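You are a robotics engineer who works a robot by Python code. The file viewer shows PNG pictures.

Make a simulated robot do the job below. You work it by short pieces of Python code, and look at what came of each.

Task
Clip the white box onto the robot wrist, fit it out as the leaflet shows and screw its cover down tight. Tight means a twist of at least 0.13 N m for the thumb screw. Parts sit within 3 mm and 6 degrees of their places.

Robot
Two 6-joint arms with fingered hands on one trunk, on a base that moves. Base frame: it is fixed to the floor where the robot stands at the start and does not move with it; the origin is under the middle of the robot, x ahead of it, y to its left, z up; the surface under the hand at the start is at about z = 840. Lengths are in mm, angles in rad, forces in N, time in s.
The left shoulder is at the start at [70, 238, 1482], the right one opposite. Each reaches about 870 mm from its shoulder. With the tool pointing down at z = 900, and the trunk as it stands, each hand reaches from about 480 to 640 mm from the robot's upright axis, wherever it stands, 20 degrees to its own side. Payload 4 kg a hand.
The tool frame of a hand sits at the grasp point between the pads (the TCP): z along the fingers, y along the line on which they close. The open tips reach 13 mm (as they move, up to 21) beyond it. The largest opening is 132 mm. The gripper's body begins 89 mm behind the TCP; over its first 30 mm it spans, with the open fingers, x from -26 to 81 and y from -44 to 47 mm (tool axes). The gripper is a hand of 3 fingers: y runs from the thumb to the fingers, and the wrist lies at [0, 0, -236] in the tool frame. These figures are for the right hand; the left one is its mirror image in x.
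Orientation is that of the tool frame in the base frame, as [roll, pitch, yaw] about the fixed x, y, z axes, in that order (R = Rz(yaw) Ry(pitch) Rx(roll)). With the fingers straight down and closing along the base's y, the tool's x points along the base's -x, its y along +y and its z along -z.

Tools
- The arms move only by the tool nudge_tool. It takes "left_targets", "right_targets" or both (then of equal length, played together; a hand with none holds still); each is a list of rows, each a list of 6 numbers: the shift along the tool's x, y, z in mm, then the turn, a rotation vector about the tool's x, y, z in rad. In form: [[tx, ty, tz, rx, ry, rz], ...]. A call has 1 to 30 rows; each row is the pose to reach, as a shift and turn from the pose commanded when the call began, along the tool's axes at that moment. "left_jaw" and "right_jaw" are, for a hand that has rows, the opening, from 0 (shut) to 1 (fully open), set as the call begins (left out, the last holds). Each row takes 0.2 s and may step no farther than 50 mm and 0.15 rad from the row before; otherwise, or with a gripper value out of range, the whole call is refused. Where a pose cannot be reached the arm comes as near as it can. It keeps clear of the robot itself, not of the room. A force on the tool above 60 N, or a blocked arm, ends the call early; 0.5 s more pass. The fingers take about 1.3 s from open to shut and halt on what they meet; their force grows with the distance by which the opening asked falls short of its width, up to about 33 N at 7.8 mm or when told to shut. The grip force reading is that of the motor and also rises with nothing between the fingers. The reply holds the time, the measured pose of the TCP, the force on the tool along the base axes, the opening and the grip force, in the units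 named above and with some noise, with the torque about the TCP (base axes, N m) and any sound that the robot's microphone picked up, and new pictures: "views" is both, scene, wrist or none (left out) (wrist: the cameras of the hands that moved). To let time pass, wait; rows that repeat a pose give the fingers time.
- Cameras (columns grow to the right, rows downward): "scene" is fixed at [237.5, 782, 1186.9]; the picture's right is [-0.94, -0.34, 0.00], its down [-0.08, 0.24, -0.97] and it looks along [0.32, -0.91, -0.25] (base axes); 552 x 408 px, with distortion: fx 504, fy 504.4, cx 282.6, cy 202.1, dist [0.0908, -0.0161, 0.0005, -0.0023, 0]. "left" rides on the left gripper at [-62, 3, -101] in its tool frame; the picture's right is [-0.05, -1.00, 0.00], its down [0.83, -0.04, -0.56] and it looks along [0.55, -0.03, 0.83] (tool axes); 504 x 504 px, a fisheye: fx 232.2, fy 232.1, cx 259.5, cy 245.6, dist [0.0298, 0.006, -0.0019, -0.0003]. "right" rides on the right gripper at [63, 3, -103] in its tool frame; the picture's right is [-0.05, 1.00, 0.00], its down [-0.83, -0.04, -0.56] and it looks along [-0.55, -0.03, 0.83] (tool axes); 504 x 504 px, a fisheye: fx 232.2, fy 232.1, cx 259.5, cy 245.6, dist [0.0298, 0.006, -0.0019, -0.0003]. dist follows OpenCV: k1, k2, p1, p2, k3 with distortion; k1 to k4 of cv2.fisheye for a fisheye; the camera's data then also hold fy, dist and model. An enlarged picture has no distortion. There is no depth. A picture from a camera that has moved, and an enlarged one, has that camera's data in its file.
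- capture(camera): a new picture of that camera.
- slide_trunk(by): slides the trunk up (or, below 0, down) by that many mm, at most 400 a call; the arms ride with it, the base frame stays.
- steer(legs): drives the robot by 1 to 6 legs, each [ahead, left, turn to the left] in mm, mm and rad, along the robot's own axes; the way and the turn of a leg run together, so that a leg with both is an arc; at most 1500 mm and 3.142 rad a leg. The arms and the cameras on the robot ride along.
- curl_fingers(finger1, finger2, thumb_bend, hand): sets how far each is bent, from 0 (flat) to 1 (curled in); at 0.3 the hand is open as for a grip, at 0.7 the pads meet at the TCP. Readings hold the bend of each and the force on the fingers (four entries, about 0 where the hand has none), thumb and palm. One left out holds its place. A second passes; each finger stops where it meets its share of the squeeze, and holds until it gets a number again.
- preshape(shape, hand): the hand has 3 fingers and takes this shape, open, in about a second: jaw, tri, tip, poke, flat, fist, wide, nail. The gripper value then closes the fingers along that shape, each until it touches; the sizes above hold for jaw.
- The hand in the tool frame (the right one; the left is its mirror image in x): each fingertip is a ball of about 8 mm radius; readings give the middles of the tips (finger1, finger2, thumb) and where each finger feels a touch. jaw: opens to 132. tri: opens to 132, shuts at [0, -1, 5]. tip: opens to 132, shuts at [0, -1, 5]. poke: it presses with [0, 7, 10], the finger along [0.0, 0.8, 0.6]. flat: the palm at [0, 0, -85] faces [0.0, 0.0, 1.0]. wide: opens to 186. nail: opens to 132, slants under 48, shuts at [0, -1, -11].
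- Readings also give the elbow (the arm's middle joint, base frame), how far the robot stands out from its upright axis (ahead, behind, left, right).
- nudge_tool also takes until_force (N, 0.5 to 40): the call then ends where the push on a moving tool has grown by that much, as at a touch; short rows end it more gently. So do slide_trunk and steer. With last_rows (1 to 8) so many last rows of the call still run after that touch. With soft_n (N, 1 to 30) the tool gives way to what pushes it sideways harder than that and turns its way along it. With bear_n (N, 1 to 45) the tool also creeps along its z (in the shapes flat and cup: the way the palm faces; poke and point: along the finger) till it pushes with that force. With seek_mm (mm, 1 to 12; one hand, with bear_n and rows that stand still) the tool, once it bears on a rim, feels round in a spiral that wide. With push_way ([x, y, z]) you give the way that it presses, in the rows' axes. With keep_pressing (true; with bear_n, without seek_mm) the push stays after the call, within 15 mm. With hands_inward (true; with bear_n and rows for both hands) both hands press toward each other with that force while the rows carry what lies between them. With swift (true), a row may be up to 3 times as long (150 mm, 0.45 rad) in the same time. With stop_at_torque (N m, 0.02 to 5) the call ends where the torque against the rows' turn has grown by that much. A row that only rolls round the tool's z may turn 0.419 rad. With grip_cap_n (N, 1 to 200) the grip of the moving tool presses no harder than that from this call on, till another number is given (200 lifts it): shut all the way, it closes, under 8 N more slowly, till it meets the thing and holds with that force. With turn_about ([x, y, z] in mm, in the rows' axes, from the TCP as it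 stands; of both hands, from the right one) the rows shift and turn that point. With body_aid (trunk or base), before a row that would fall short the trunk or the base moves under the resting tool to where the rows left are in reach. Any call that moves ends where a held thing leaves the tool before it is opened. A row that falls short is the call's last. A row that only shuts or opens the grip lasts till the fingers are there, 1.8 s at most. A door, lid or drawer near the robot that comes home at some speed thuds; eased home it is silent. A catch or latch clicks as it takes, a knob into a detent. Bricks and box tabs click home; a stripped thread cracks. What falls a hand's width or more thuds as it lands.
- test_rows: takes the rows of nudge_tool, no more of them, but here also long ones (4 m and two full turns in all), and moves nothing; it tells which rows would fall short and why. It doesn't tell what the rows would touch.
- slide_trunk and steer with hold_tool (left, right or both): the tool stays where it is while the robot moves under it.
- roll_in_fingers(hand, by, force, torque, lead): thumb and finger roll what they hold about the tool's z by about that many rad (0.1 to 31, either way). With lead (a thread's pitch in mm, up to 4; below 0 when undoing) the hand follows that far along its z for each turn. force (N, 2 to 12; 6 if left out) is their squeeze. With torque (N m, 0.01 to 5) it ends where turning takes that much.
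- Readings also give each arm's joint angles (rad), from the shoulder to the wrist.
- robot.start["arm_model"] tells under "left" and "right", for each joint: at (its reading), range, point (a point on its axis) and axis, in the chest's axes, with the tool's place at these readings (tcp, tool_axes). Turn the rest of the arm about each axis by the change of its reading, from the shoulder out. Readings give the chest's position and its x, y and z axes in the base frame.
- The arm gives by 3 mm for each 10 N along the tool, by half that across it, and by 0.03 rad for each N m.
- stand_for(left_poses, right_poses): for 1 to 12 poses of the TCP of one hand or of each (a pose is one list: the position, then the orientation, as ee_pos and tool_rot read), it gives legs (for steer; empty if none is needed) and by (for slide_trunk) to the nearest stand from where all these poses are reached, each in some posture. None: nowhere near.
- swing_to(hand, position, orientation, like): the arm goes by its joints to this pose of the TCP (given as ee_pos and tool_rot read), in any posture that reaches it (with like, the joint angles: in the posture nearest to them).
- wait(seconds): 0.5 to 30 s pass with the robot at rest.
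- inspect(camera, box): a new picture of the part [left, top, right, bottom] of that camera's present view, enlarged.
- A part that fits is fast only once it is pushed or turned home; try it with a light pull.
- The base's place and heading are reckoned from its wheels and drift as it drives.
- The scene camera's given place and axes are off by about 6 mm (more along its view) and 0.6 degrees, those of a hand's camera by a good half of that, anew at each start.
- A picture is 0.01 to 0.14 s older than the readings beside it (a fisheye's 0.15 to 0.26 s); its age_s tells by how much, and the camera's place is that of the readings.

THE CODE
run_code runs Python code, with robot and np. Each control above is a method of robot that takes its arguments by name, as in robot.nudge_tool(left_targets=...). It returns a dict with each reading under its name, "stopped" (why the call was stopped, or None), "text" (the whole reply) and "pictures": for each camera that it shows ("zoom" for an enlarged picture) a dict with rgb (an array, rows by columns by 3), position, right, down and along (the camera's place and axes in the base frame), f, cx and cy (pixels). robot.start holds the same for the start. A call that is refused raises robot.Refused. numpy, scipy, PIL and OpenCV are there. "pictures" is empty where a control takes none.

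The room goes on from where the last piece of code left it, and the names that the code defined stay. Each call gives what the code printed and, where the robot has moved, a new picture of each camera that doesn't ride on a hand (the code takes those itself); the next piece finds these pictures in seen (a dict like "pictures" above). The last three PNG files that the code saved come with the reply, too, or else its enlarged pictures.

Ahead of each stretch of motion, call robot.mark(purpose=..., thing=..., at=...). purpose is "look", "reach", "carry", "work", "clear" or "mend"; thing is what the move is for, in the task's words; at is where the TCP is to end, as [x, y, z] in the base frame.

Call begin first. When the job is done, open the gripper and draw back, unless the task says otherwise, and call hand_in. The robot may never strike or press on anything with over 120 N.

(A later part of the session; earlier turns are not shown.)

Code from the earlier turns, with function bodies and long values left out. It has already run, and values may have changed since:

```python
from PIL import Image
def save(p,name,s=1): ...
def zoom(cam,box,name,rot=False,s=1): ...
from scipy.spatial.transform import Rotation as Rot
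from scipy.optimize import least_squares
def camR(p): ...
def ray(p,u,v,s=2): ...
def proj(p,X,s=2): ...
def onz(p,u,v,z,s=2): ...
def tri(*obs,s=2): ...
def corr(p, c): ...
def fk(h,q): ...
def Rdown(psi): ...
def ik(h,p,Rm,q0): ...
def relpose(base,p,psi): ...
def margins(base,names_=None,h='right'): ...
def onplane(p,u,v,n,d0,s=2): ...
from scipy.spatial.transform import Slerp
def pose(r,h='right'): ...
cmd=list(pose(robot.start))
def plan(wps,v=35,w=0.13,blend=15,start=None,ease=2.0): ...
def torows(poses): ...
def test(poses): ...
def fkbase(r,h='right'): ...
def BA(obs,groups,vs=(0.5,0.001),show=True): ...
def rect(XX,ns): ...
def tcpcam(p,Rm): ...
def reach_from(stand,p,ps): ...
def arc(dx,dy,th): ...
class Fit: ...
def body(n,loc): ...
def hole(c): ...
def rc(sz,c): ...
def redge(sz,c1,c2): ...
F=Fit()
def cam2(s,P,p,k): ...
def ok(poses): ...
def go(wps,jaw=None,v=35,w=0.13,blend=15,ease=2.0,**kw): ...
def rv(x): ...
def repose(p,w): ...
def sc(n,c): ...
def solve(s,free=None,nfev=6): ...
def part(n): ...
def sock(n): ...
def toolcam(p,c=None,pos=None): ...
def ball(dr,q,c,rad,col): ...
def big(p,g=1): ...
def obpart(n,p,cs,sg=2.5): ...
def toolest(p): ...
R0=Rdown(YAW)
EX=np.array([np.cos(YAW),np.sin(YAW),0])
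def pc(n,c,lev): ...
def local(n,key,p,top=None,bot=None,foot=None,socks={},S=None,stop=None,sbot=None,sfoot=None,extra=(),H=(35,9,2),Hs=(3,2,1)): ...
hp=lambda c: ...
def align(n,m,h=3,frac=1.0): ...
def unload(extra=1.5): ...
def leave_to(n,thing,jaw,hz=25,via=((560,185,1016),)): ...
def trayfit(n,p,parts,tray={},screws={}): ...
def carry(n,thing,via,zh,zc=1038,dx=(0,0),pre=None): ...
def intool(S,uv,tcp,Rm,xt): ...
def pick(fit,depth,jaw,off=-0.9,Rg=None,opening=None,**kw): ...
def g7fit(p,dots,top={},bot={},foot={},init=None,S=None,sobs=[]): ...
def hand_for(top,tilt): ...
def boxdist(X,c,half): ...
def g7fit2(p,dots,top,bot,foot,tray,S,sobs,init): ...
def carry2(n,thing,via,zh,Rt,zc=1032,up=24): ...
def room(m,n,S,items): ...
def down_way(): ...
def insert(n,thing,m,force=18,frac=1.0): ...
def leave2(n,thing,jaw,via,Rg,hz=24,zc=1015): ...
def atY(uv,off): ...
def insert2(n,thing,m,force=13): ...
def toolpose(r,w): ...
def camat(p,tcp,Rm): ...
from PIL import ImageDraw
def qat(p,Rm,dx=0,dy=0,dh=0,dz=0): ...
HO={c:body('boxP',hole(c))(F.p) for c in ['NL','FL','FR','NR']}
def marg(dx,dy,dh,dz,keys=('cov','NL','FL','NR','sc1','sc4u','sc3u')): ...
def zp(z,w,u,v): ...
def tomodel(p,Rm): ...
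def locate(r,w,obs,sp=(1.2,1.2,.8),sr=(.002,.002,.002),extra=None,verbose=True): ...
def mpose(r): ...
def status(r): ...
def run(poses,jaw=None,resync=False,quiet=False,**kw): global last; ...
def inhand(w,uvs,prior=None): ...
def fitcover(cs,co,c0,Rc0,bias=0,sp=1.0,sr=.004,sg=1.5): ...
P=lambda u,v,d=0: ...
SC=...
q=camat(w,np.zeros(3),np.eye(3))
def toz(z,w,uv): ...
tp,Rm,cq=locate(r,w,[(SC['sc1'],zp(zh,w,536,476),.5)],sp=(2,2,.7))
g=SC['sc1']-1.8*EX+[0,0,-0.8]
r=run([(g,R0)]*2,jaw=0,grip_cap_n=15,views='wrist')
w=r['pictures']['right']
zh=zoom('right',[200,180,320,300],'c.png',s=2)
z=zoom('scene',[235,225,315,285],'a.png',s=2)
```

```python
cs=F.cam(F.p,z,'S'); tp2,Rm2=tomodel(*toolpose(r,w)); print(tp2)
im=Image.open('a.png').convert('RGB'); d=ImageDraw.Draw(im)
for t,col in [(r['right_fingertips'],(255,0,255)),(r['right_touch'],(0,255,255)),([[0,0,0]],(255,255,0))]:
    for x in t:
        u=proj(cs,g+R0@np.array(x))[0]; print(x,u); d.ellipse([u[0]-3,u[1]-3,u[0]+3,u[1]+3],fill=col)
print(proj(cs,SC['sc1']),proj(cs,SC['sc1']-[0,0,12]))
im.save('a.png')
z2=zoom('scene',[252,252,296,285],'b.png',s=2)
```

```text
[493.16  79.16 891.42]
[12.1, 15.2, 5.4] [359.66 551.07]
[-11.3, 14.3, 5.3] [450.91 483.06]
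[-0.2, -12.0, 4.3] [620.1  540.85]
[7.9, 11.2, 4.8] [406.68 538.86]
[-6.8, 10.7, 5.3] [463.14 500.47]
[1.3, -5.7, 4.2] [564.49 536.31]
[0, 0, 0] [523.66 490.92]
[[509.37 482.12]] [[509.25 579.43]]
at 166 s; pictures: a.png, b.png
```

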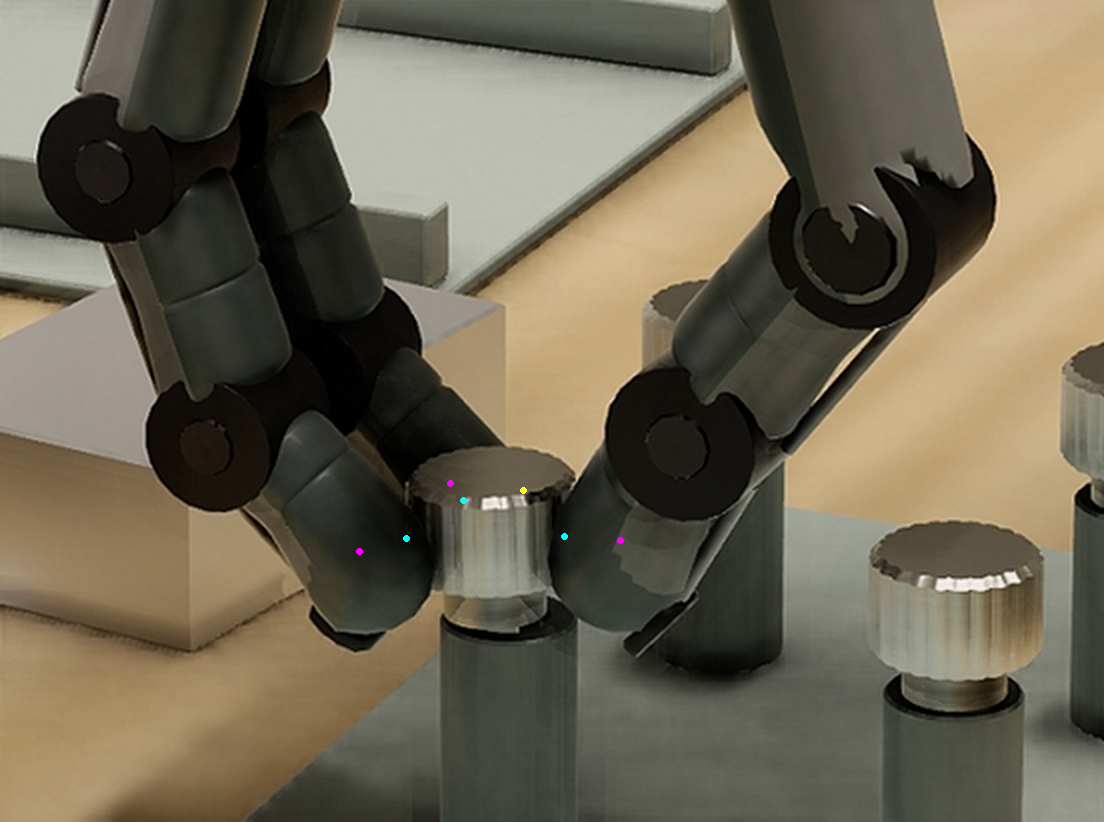

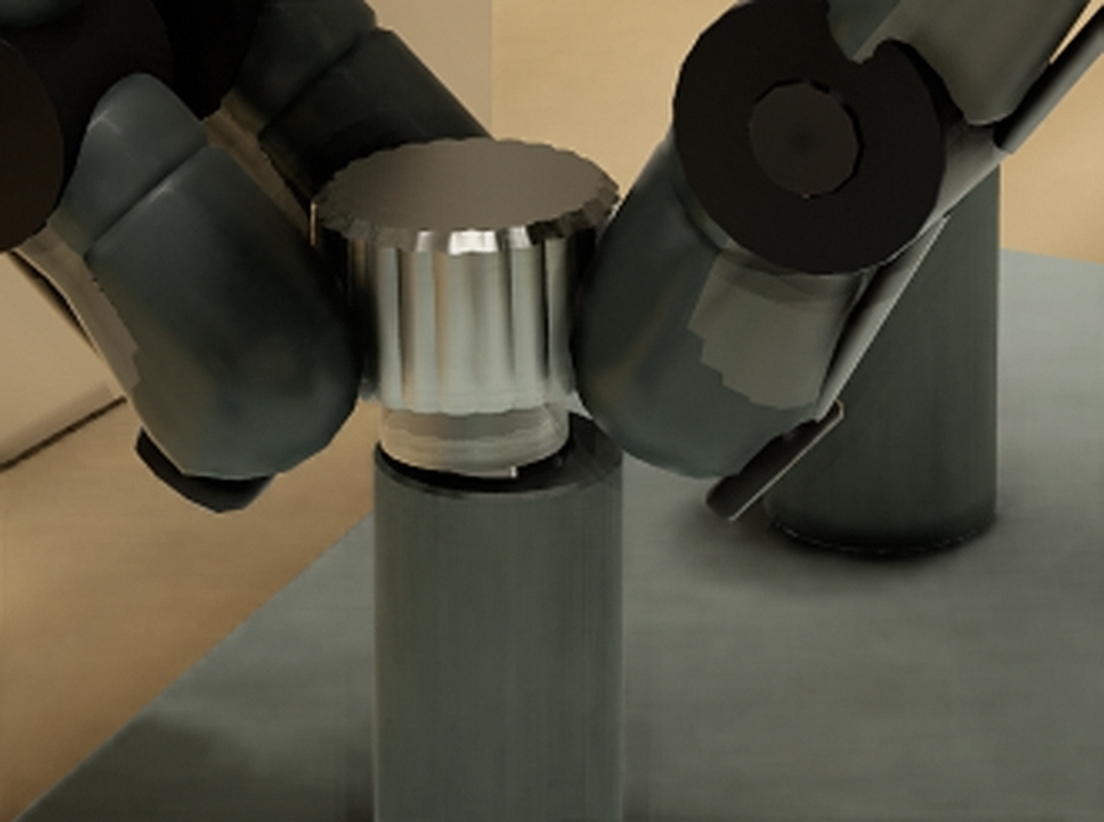

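```python
CH={c:HO[c]+[-0.4,-0.1,19.8] for c in HO}
p0=cmd[0].copy(); t=CH['NR']-4.2*EX+[0,0,56]
robot.mark(purpose='carry',thing='thumb screw',at=[593,86,1030])
pp=[(p0+[-1,0,4],R0),(p0+[-1.8,0,13],R0),(p0+[-1.8,0,28],R0)]
pp+=plan([(p0+[0,0,75],R0),(np.array([520,80,1050.]),R0),(t+[-25,0,9],R0),(t,R0)],v=32,blend=12,start=pp[-1],ease=1.6)
ok(pp); r=run(pp,views='wrist'); w=r['pictures']['right']; save(w,'b.png',2); print(r['right_fingertips'],r.get('right_touch'))
zh=zoom('right',[205,165,315,275],'c.png',s=2)
z=zoom('scene',[170,125,260,205],'a.png',s=2)
```

```text
t=168.8 stop=None pos=[ 591.78   87.26 1061.3 ] psi=-3.31 tilt=[-1.65 -0.91] meas-cmd=[-0.78  1.07  0.13] [-0.9   1.65  3.2 ] F=[-0.2, 0.5, -1.6] M=[-0.03, 0.01, 0.02] w=9.6 gf=10.8 ff=[5.7, 4.5, 0.0, 0.1, 9.4, 0.1]
   > right joints allow a turn about the tool's z of: [2.269, -3.665]
[[12.5, 14.2, 6.5], [-11.3, 14.3, 5.3], [-0.2, -12.0, 4.3]] [[7.0, 11.1, 4.2], [-7.5, 10.6, 4.7], [0.5, -5.9, 3.8]]
at 169 s; pictures: scene, b.png, c.png, a.png
```

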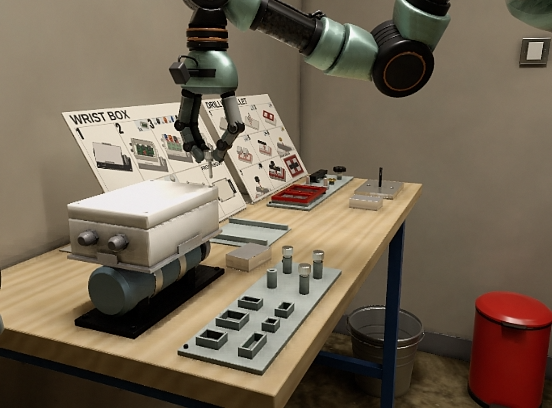

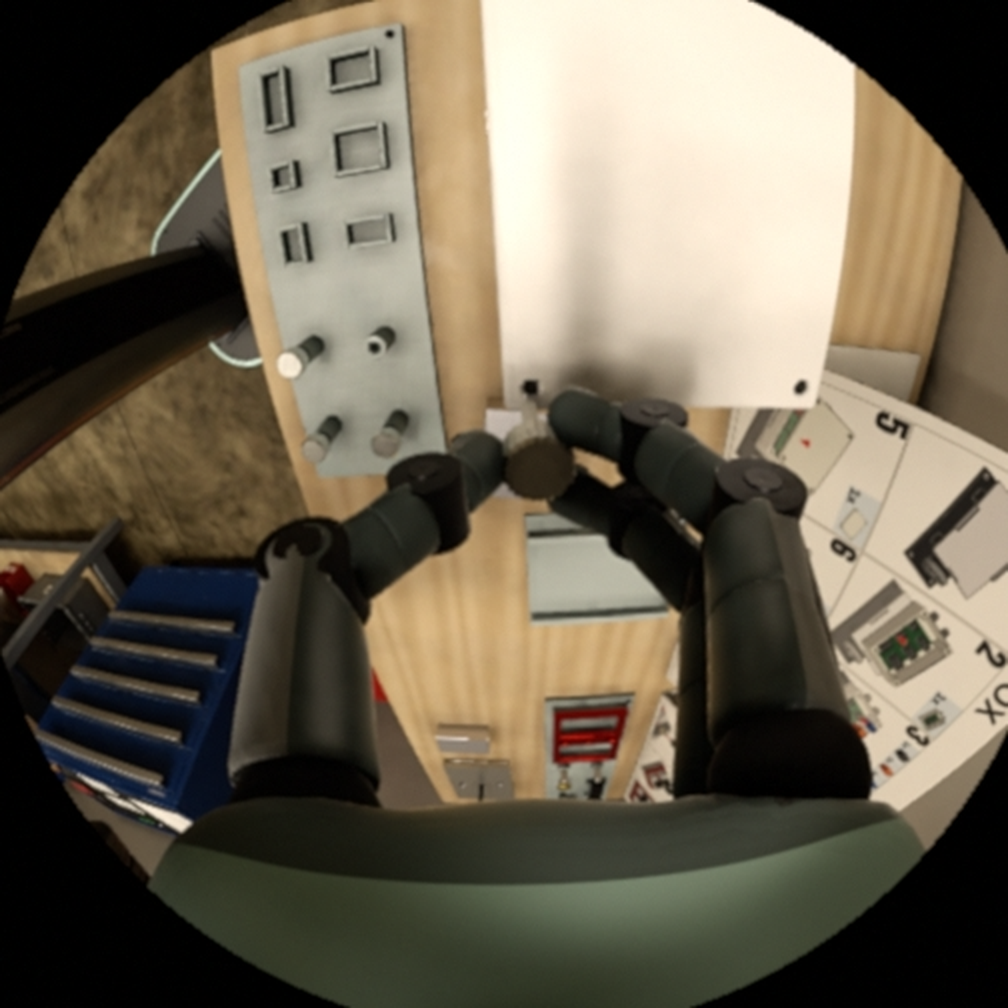

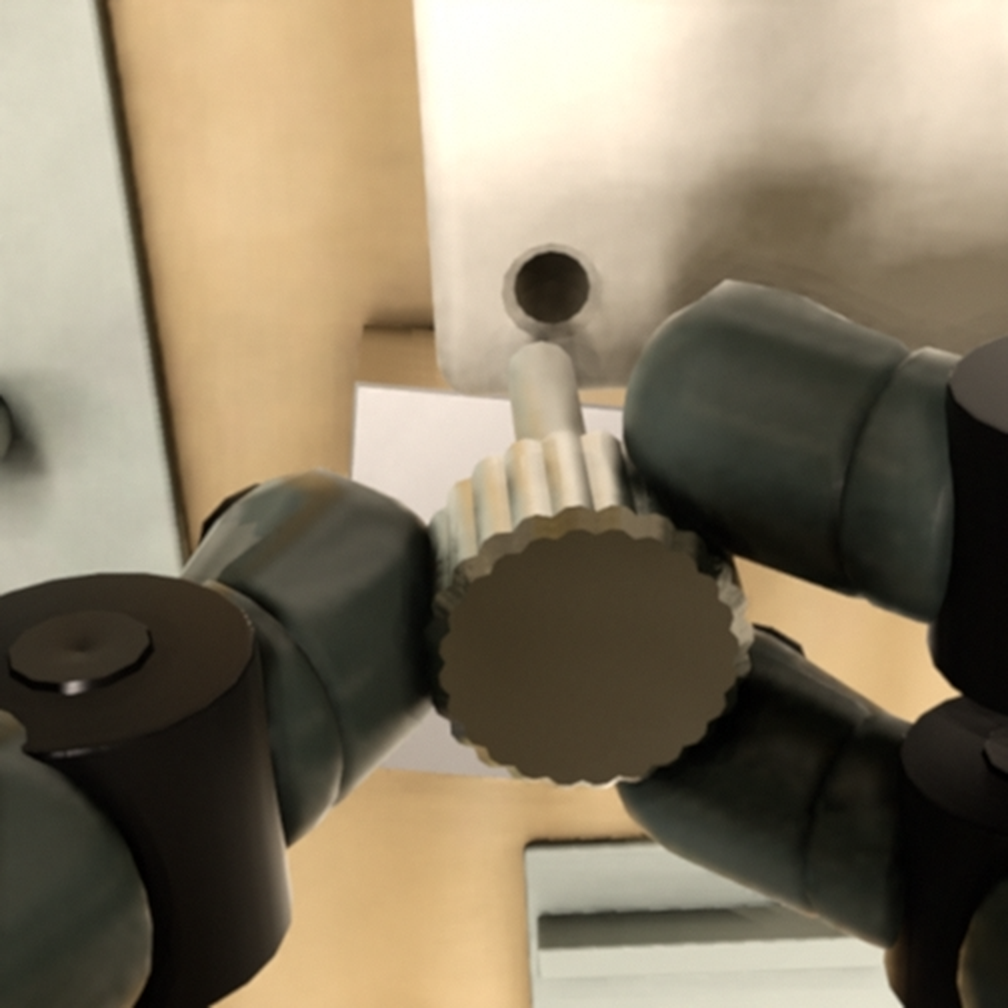

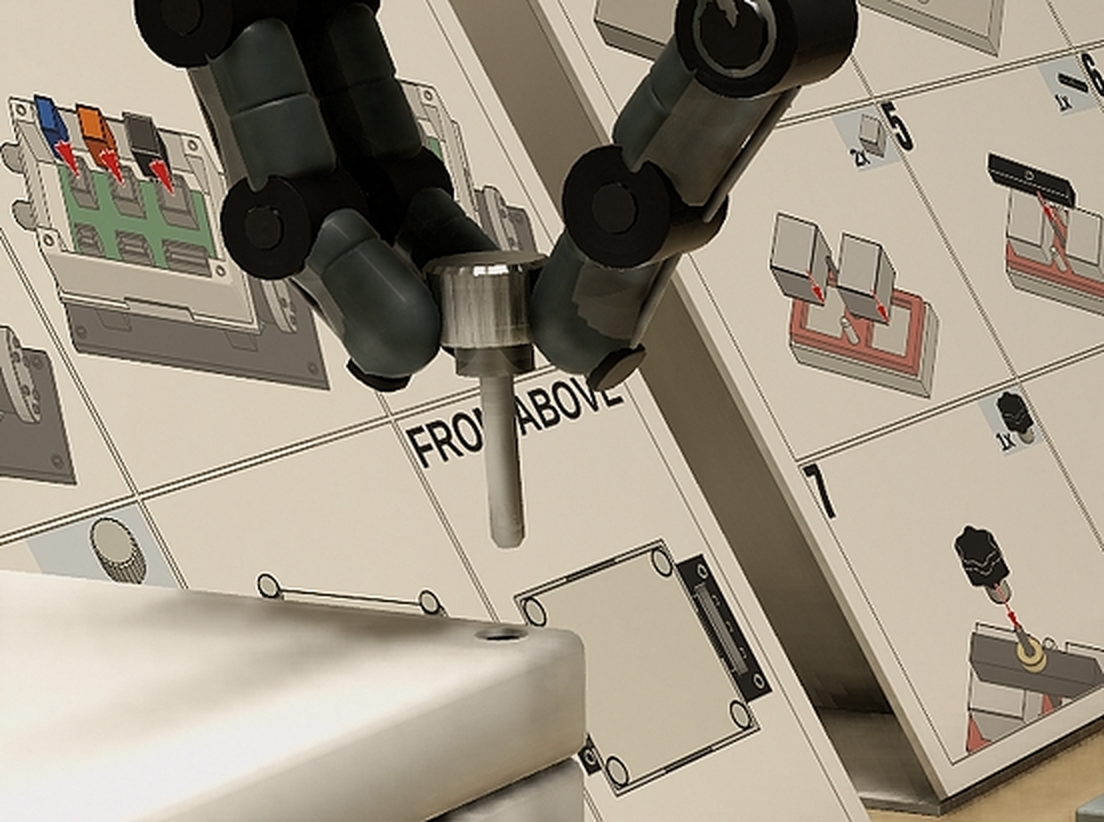

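```python
SL=[43.,3.]
def screwfit(r,w,zh,z,c,Rtop,Rtip,Rhole,Stop,Stip,Shole,extra=()):
    tp,Rm=tomodel(*toolpose(r,w)); cs=F.cam(F.p,z,'S'); H=CH[c]
    b=proj(cs,H)[0]-np.array(Shole) if Shole is not None else np.zeros(2)
    T0=tp+Rm@np.array([0,4,0.])
    def un(x):
        T=T0+x[6:9]; ax=rv([x[9],x[10],0])@np.array([0,0,1.]); return camat(w,tp+x[:3],rv(x[3:6])@Rm),T,ax,T-ax*x[11]
    def f(x):
        q,T,ax,tip=un(x); e=[]
        for X,uv,sg in [(T,Rtop,.5),(tip,Rtip,.8),(H,Rhole,.4)]:
            if uv is not None: e.append((proj(q,X)[0]-zp(zh,w,*uv))/sg)
        for X,uv in extra: e.append((proj(q,X)[0]-np.array(uv))/1.2)
        for X,uv in [(T,Stop),(tip,Stip)]:
            if uv is not None: e.append((proj(cs,X)[0]-b-np.array(uv))/1.5)
        return np.r_[np.concatenate(e),x[:3]/[1.5,1.5,1],x[3:6]/.002,x[6:9]/4,x[9:11]/.1,(x[11]-SL[0])/SL[1]]
    s=least_squares(f,np.r_[np.zeros(11),SL[0]],x_scale=[1,1,1,.003,.003,.003,1,1,1,.02,.02,1]); x=s.x
    q,T,ax,tip=un(x); tcp=tp+x[:3]; Rt=rv(x[3:6])@Rm
    print('res',s.fun[:-12].round(1),'dx',x[:3],'bias',b); print('tip-hole',tip-H,'axis',ax[:2]*1000,'L',x[11],'top in tool',Rt.T@(T-tcp),'tcp',tcp)
    return dict(T=T,ax=ax,tip=tip,tcp=tcp,Rm=Rt,H=H)
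m=screwfit(r,w,zh,z,'NR',(587,655),(542,371),(551,290),(485,259),(509,545),(501,634),extra=[(CH['FR'],(801,387))])
```

```text
res [ 0.  -0.1 -0.2  0.1  0.  -0.2  0.2  0.8  0.1 -0.  -0.2  0. ] dx [ 0.93 -0.6   0.36] bias [-1.93  0.6 ]
tip-hole [-1.17 -1.17 13.75] axis [46.   20.23] L 43.94506914624221 top in tool [-0.15  4.59 -1.  ] tcp [ 593.04   86.07 1061.81]
at 169 s; pictures: none, as the robot has not moved
```

```python
def straighten(m,h):
    a=np.cross(m['ax'],[0,0,1.]); dR=rv(a/np.linalg.norm(a)*np.arcsin(np.linalg.norm(a)))
    tcp=m['H']+[0,0,h]+dR@(m['tcp']-m['tip']); return tcp,dR@cmd[1]
cmd[0]=m['tcp'].copy(); t,Rn=straighten(m,3)
pp=plan([(t,Rn)],v=6,w=.025,ease=1)
r=run(pp,views='wrist'); w=r['pictures']['right']
zh=zoom('right',[205,165,315,275],'c.png',s=2)
z=zoom('scene',[170,125,260,205],'a.png',s=2)
```

```text
t=169.8 stop=None pos=[ 591.28   87.56 1048.8 ] psi=-3.36 tilt=[46.54 15.32] meas-cmd=[-0.94  1.19 -2.12] [-5.04 -0.58  2.67] F=[-0.2, 0.0, -0.4] M=[-0.05, -0.04, 0.01] w=9.6 gf=10.4 ff=[5.8, 4.4, 0.0, 0.0, 9.4, 0.0]
   > right joints allow a turn about the tool's z of: [2.269, -3.665]
at 170 s; pictures: scene, c.png, a.png
```

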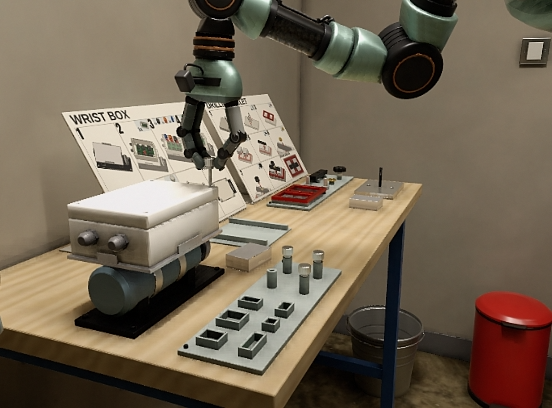

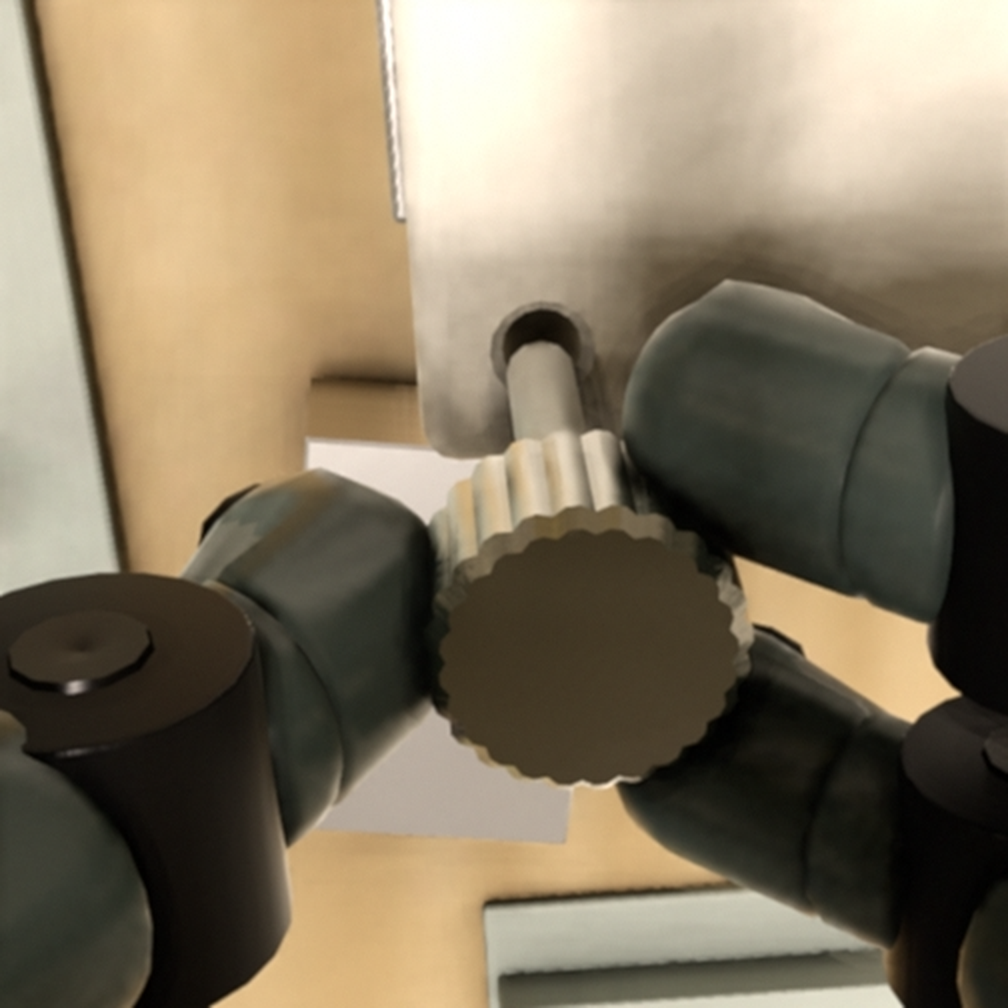

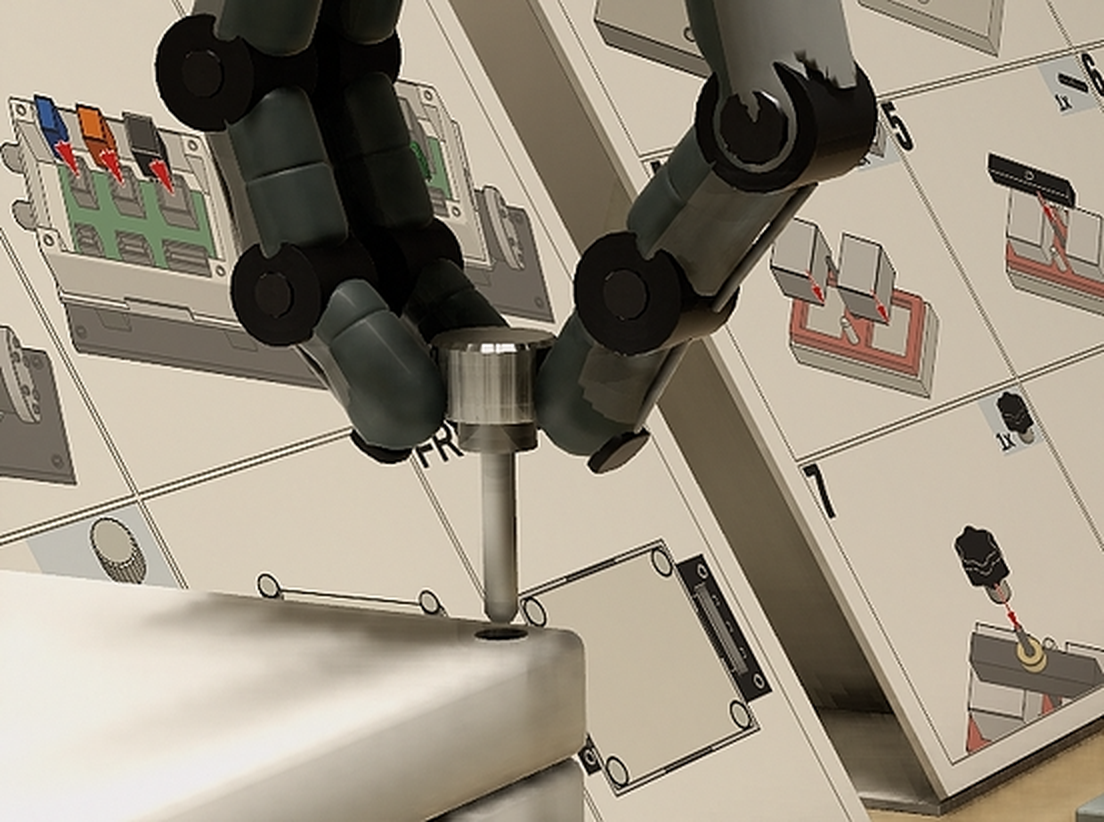

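```python
SL[:]=[44,.3]
m=screwfit(r,w,zh,z,'NR',(587,655),(542,371),(543,351),(492,335),(501,621),(501,634))
cmd[0]=m['tcp'].copy(); t=m['tcp']+np.r_[(m['H']-m['tip'])[:2],0]; h0=m['tip'][2]-m['H'][2]
pp=[(t-[0,0,d],Rn) for d in (2,5,9,14,18,21,23,25,27)]
r=run(pp,until_force=3,views='wrist'); w=r['pictures']['right']; print(r['right_fingertips'],r.get('right_touch'))
zh=zoom('right',[205,165,315,275],'c.png',s=2)
z=zoom('scene',[170,125,260,205],'a.png',s=2)
```

```text
res [ 0.6 -0.5  0.6 -0.6 -0.9  0.9  1.3 -0.   0.7 -0.5] dx [ 1.07 -1.61 -0.19] bias [-1.93  0.6 ]
tip-hole [ 0.02 -0.52  2.05] axis [-5.23  4.56] L 44.12646671968354 top in tool [ 0.15  4.66 -1.38] tcp [ 591.96   85.76 1049.74]
t=172.4 stop=stopped in row 9 (right hand): the force on the tool changed by as much as was asked; the commanded pose now lies on the row's line, as far along as the tool got pos=[ 591.79   87.96 1023.3 ] psi=-3.47 tilt=[44.46 13.35] meas-cmd=[-0.15  1.68  0.56] [-6.92  1.54  0.71] F=[1.4, -1.9, 0.4] M=[-0.02, 0.03, -0.01] w=9.6 gf=13.3 ff=[8.2, 8.2, 0.0, 0.0, 11.6, 0.0]
   > right joints allow a turn about the tool's z of: [2.269, -3.665]
   > stopped in row 9 (right hand): the force on the tool changed by as much as was asked; the commanded pose now lies on the row's line, as far along as the tool got
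[[11.9, 14.7, 5.2], [-11.7, 12.5, 5.2], [-0.2, -12.0, 4.3]] [[8.8, 9.9, 4.7], [-7.1, 10.2, 4.6], [0.8, -5.4, 3.8]]
at 172 s; pictures: scene, c.png, a.png
```

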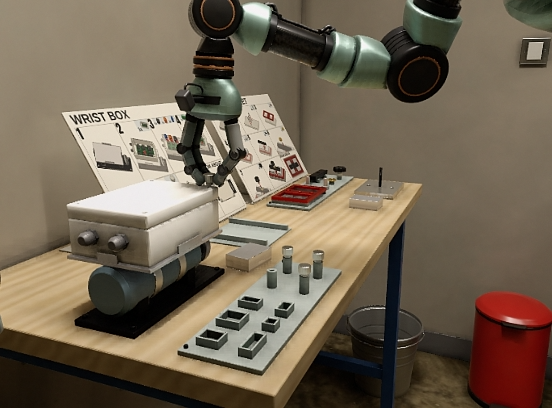

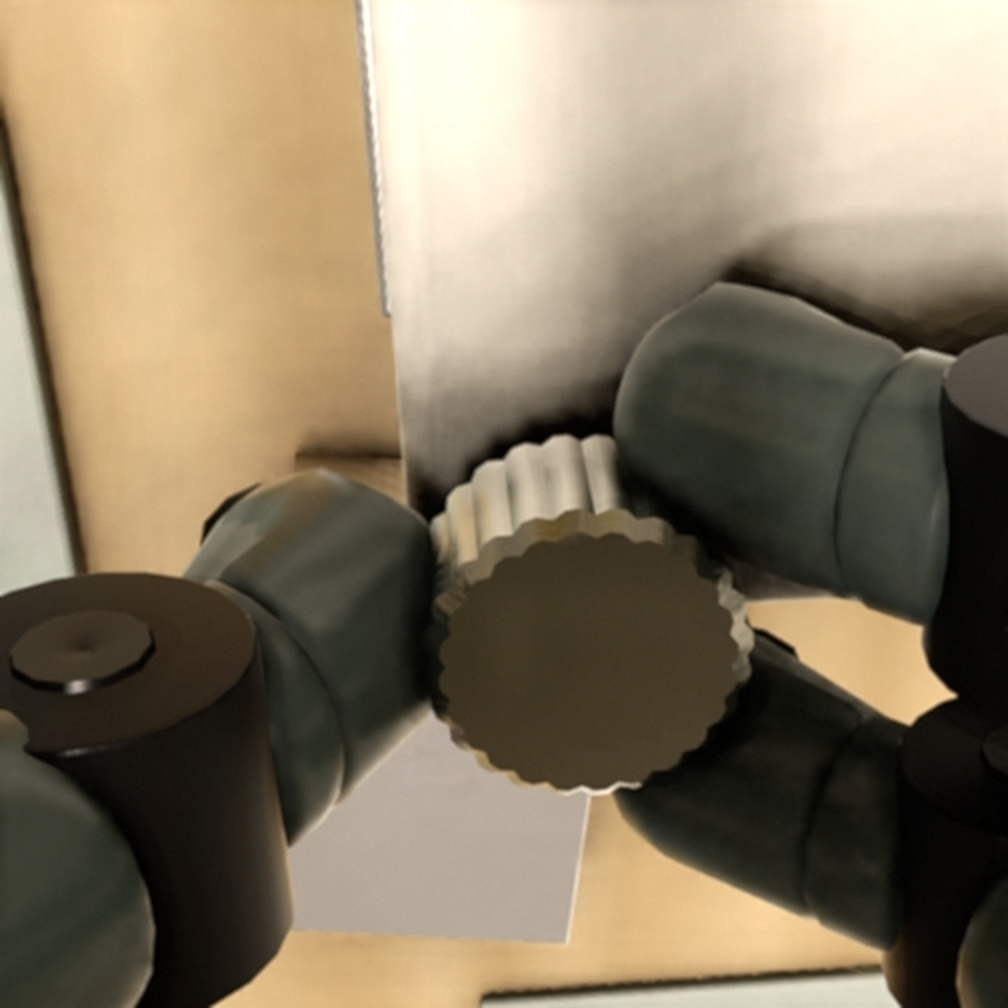

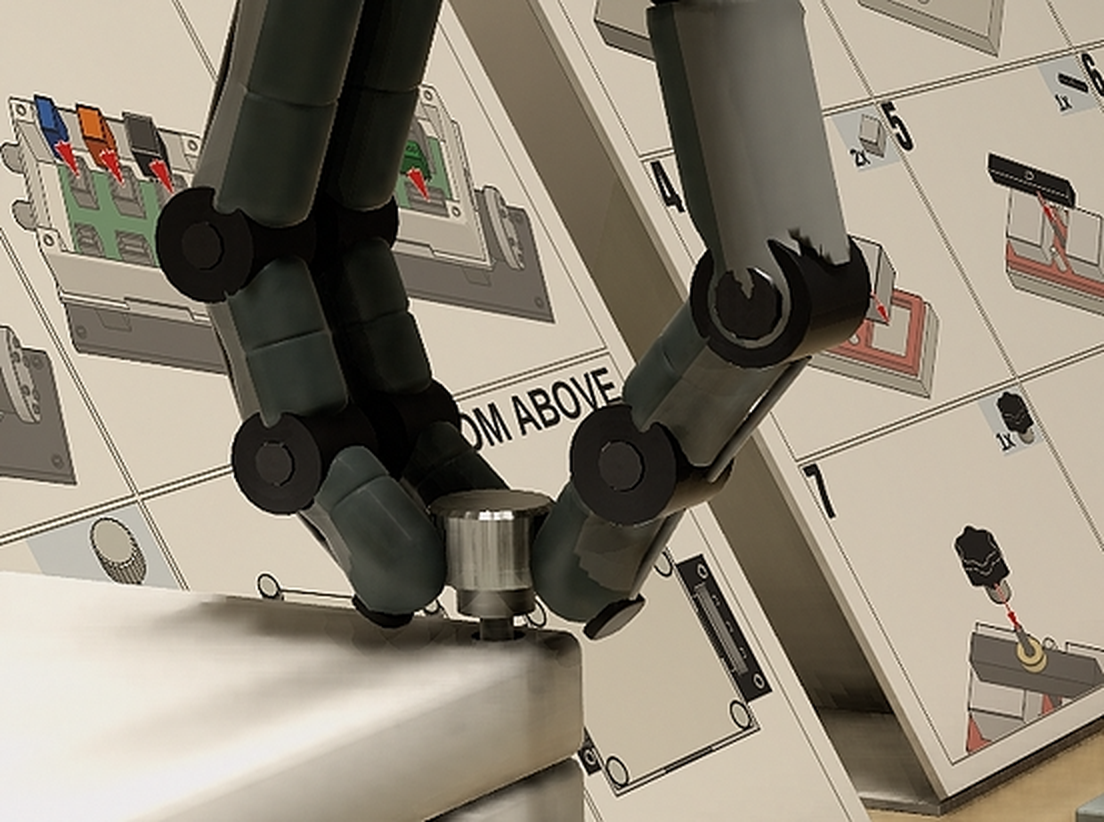

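```python
cs=F.cam(F.p,z,'S')
def headz(z,c,uv,d=0):
    cs=F.cam(F.p,z,'S'); H=CH[c]; v=H-np.array(cs['position']); n=np.r_[v[:2],0]; n/=np.linalg.norm(n)
    return onplane(cs,*uv,n,n@H-d)-H
print(headz(z,'NR',(491,502)),headz(z,'NR',(496,615),6),headz(z,'NR',(501,634)))
top=CH['NR']+[0.3,0,headz(z,'NR',(491,502))[2]]
tp,Rm,cq=locate(r,w,[(top,zp(zh,w,588,661),.5)],sp=(2,2,1)); print(tp,top)
cmd[0]=tp.copy()
robot.mark(purpose='work',thing='thumb screw',at=[596,86,1025])
t=top-1.0*EX+[0,0,1.5]
Rl=rv([.004,0,0])@R0
S_=Slerp([0,1],Rot.from_matrix([Rn,Rl]))
r=run([(tp+(t-tp)*f,S_(f).as_matrix()) for f in (.1,.55,1)],jaw=24/132,views='wrist'); w=r['pictures']['right']; print(r['right_fingertips'])
zh=zoom('right',[205,165,315,275],'c.png',s=2)
z=zoom('scene',[170,125,260,205],'a.png',s=2)
```

```text
[ 0.53  0.28 20.67] [-2.44  5.49  4.43] [-0.26 -0.14  0.09]
res [0.1 0.1] dx [ 1.39 -1.51  0.24] [ 0.   -0.   -0.01]
[ 592.55   86.03 1023.35] [ 597.05   85.93 1025.84]
t=173.4 stop=None pos=[ 593.59   88.86 1028.3 ] psi=-3.31 tilt=[0.71 1.96] meas-cmd=[-2.47  2.86  0.96] [-2.04 -0.72  3.2 ] F=[0.2, 0.6, 0.4] M=[0.0, -0.04, 0.02] w=24.6 gf=0.0 ff=[0.0, 0.0, 0.0, 0.0, 0.1, 0.1]
   > right joints allow a turn about the tool's z of: [2.269, -3.665]
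[[12.0, 20.2, 4.9], [-12.1, 20.9, 5.3], [-0.1, -21.2, 4.5]]
at 173 s; pictures: scene, c.png, a.png
```

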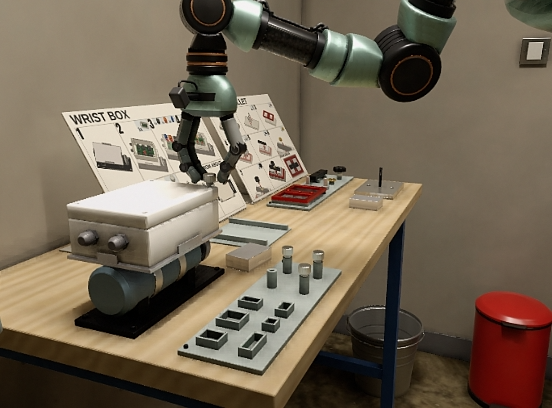

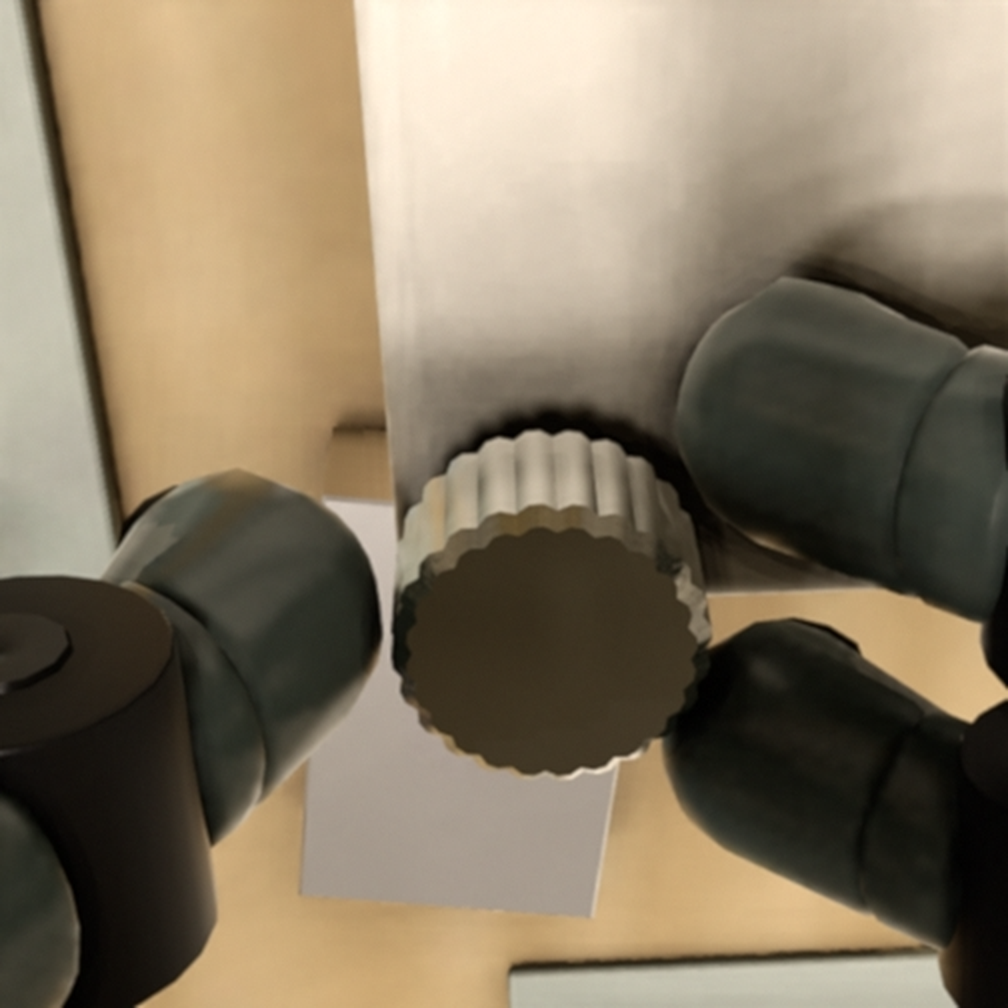

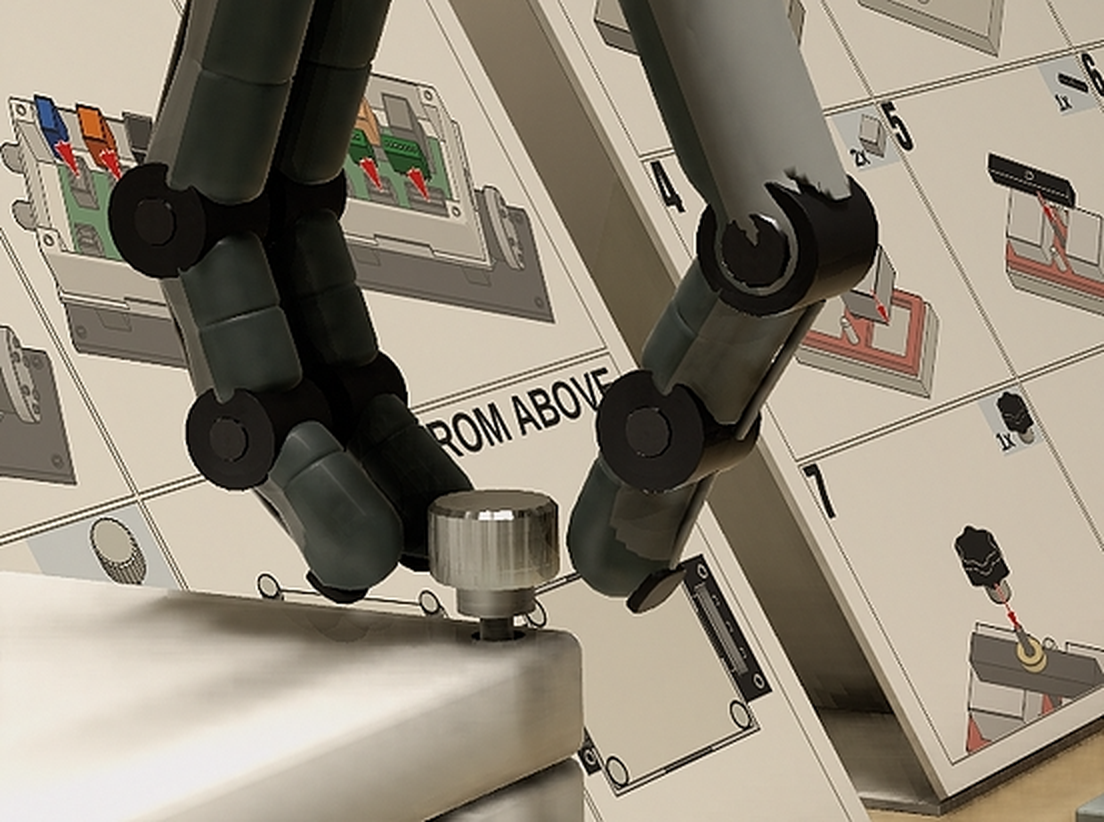

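```python
tp,Rm,cq=locate(r,w,[(top,zp(zh,w,554,650),.5)],sp=(2,2,1)); print(tp,Rm.T@(top-tp))
cs=F.cam(F.p,z,'S')
for x in r['right_fingertips']: print(x,proj(cs,tp+Rm@np.array(x))[0])
```

```text
res [0. 0.] dx [ 1.35 -0.46  0.06] [-0. -0.  0.]
[ 594.51   88.08 1028.59] [-2.    2.66  2.76]
[12.0, 20.2, 4.9] [344.83 522.6 ]
[-12.1, 20.9, 5.3] [424.65 496.21]
[-0.1, -21.2, 4.5] [625.53 528.89]
at 173 s; pictures: none, as the robot has not moved
```

```python
cmd[0]=tp.copy(); t=top-1.2*EX+[0,0,1.6]
r=run([((tp+t)/2,Rl),(t,Rl)],views='wrist'); w=r['pictures']['right']
zh=zoom('right',[205,165,315,275],'c.png',s=2)
def headuv(zh):
    return None
print(toz(zh,w,proj(camat(w,np.zeros(3),np.eye(3)),np.array([0,1.2,1.6]))[0]))
```

```text
t=174.2 stop=None pos=[ 597.28   85.25 1027.5 ] psi=-3.31 tilt=[0.71 1.96] meas-cmd=[ 1.43 -0.75  0.06] [-2.04 -0.72  3.2 ] F=[0.5, -0.3, -0.6] M=[-0.02, 0.0, 0.03] w=23.5 gf=0.0 ff=[0.0, 0.0, 0.1, 0.0, 0.0, 0.0]
   > right joints allow a turn about the tool's z of: [2.269, -3.665]
[529.24 632.78]
at 174 s; pictures: scene, c.png
```

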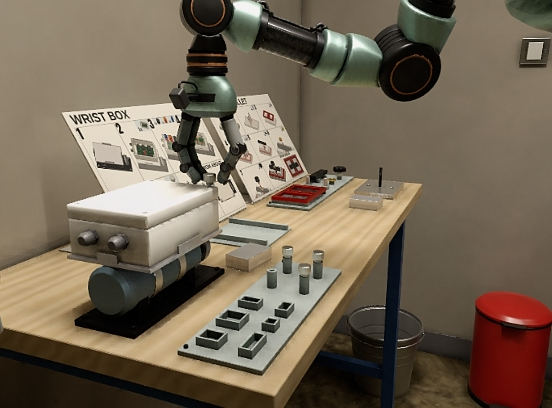

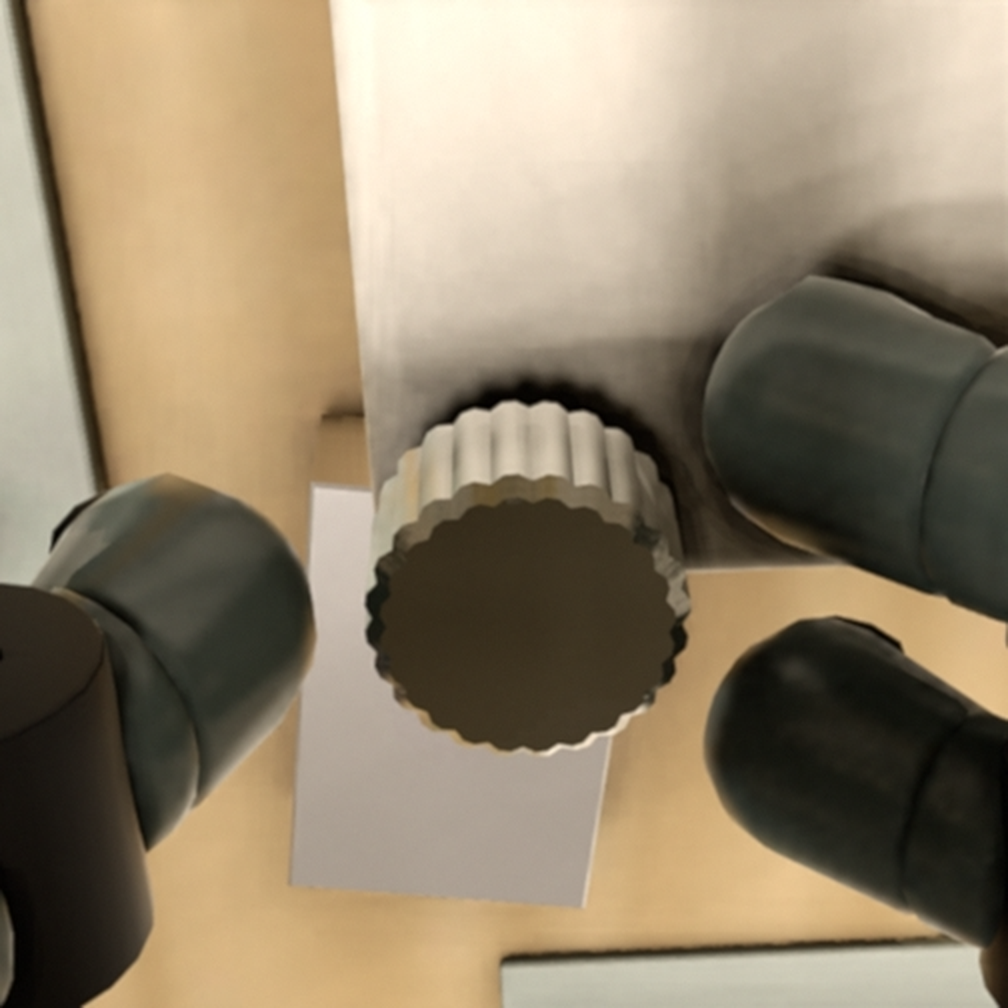

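```python
r=robot.roll_in_fingers(hand='right',by=6.28,force=8,torque=0.16,lead=0.8); last=r; status(r); print(r['right_fingertips'],r['right_joint angles'])
w=robot.capture(camera='right')['pictures']['right']
zh=zoom('right',[205,165,315,275],'c.png',s=2)
z=zoom('scene',[170,125,260,205],'a.png',s=2)
```

```text
t=201.6 stop=None pos=[ 593.39   89.26 1026.6 ] psi=-3.42 tilt=[-4.23  6.26] meas-cmd=[-2.47  3.25 -0.84] [2.27 4.22 1.23] F=[0.3, -1.1, -1.2] M=[0.01, 0.06, -0.03] w=16.7 gf=0.1 ff=[0.0, 0.0, 0.0, 0.0, 0.0, 0.0]
   > fingers rolled: 6.283
   > strokes: 4
[[12.2, 16.9, 4.9], [-12.5, 16.4, 5.6], [-0.7, -18.0, 4.2]] [0.112, 0.431, 0.0, 1.778, 0.456, -1.869, 0.648]
at 202 s; pictures: scene, c.png, a.png
```

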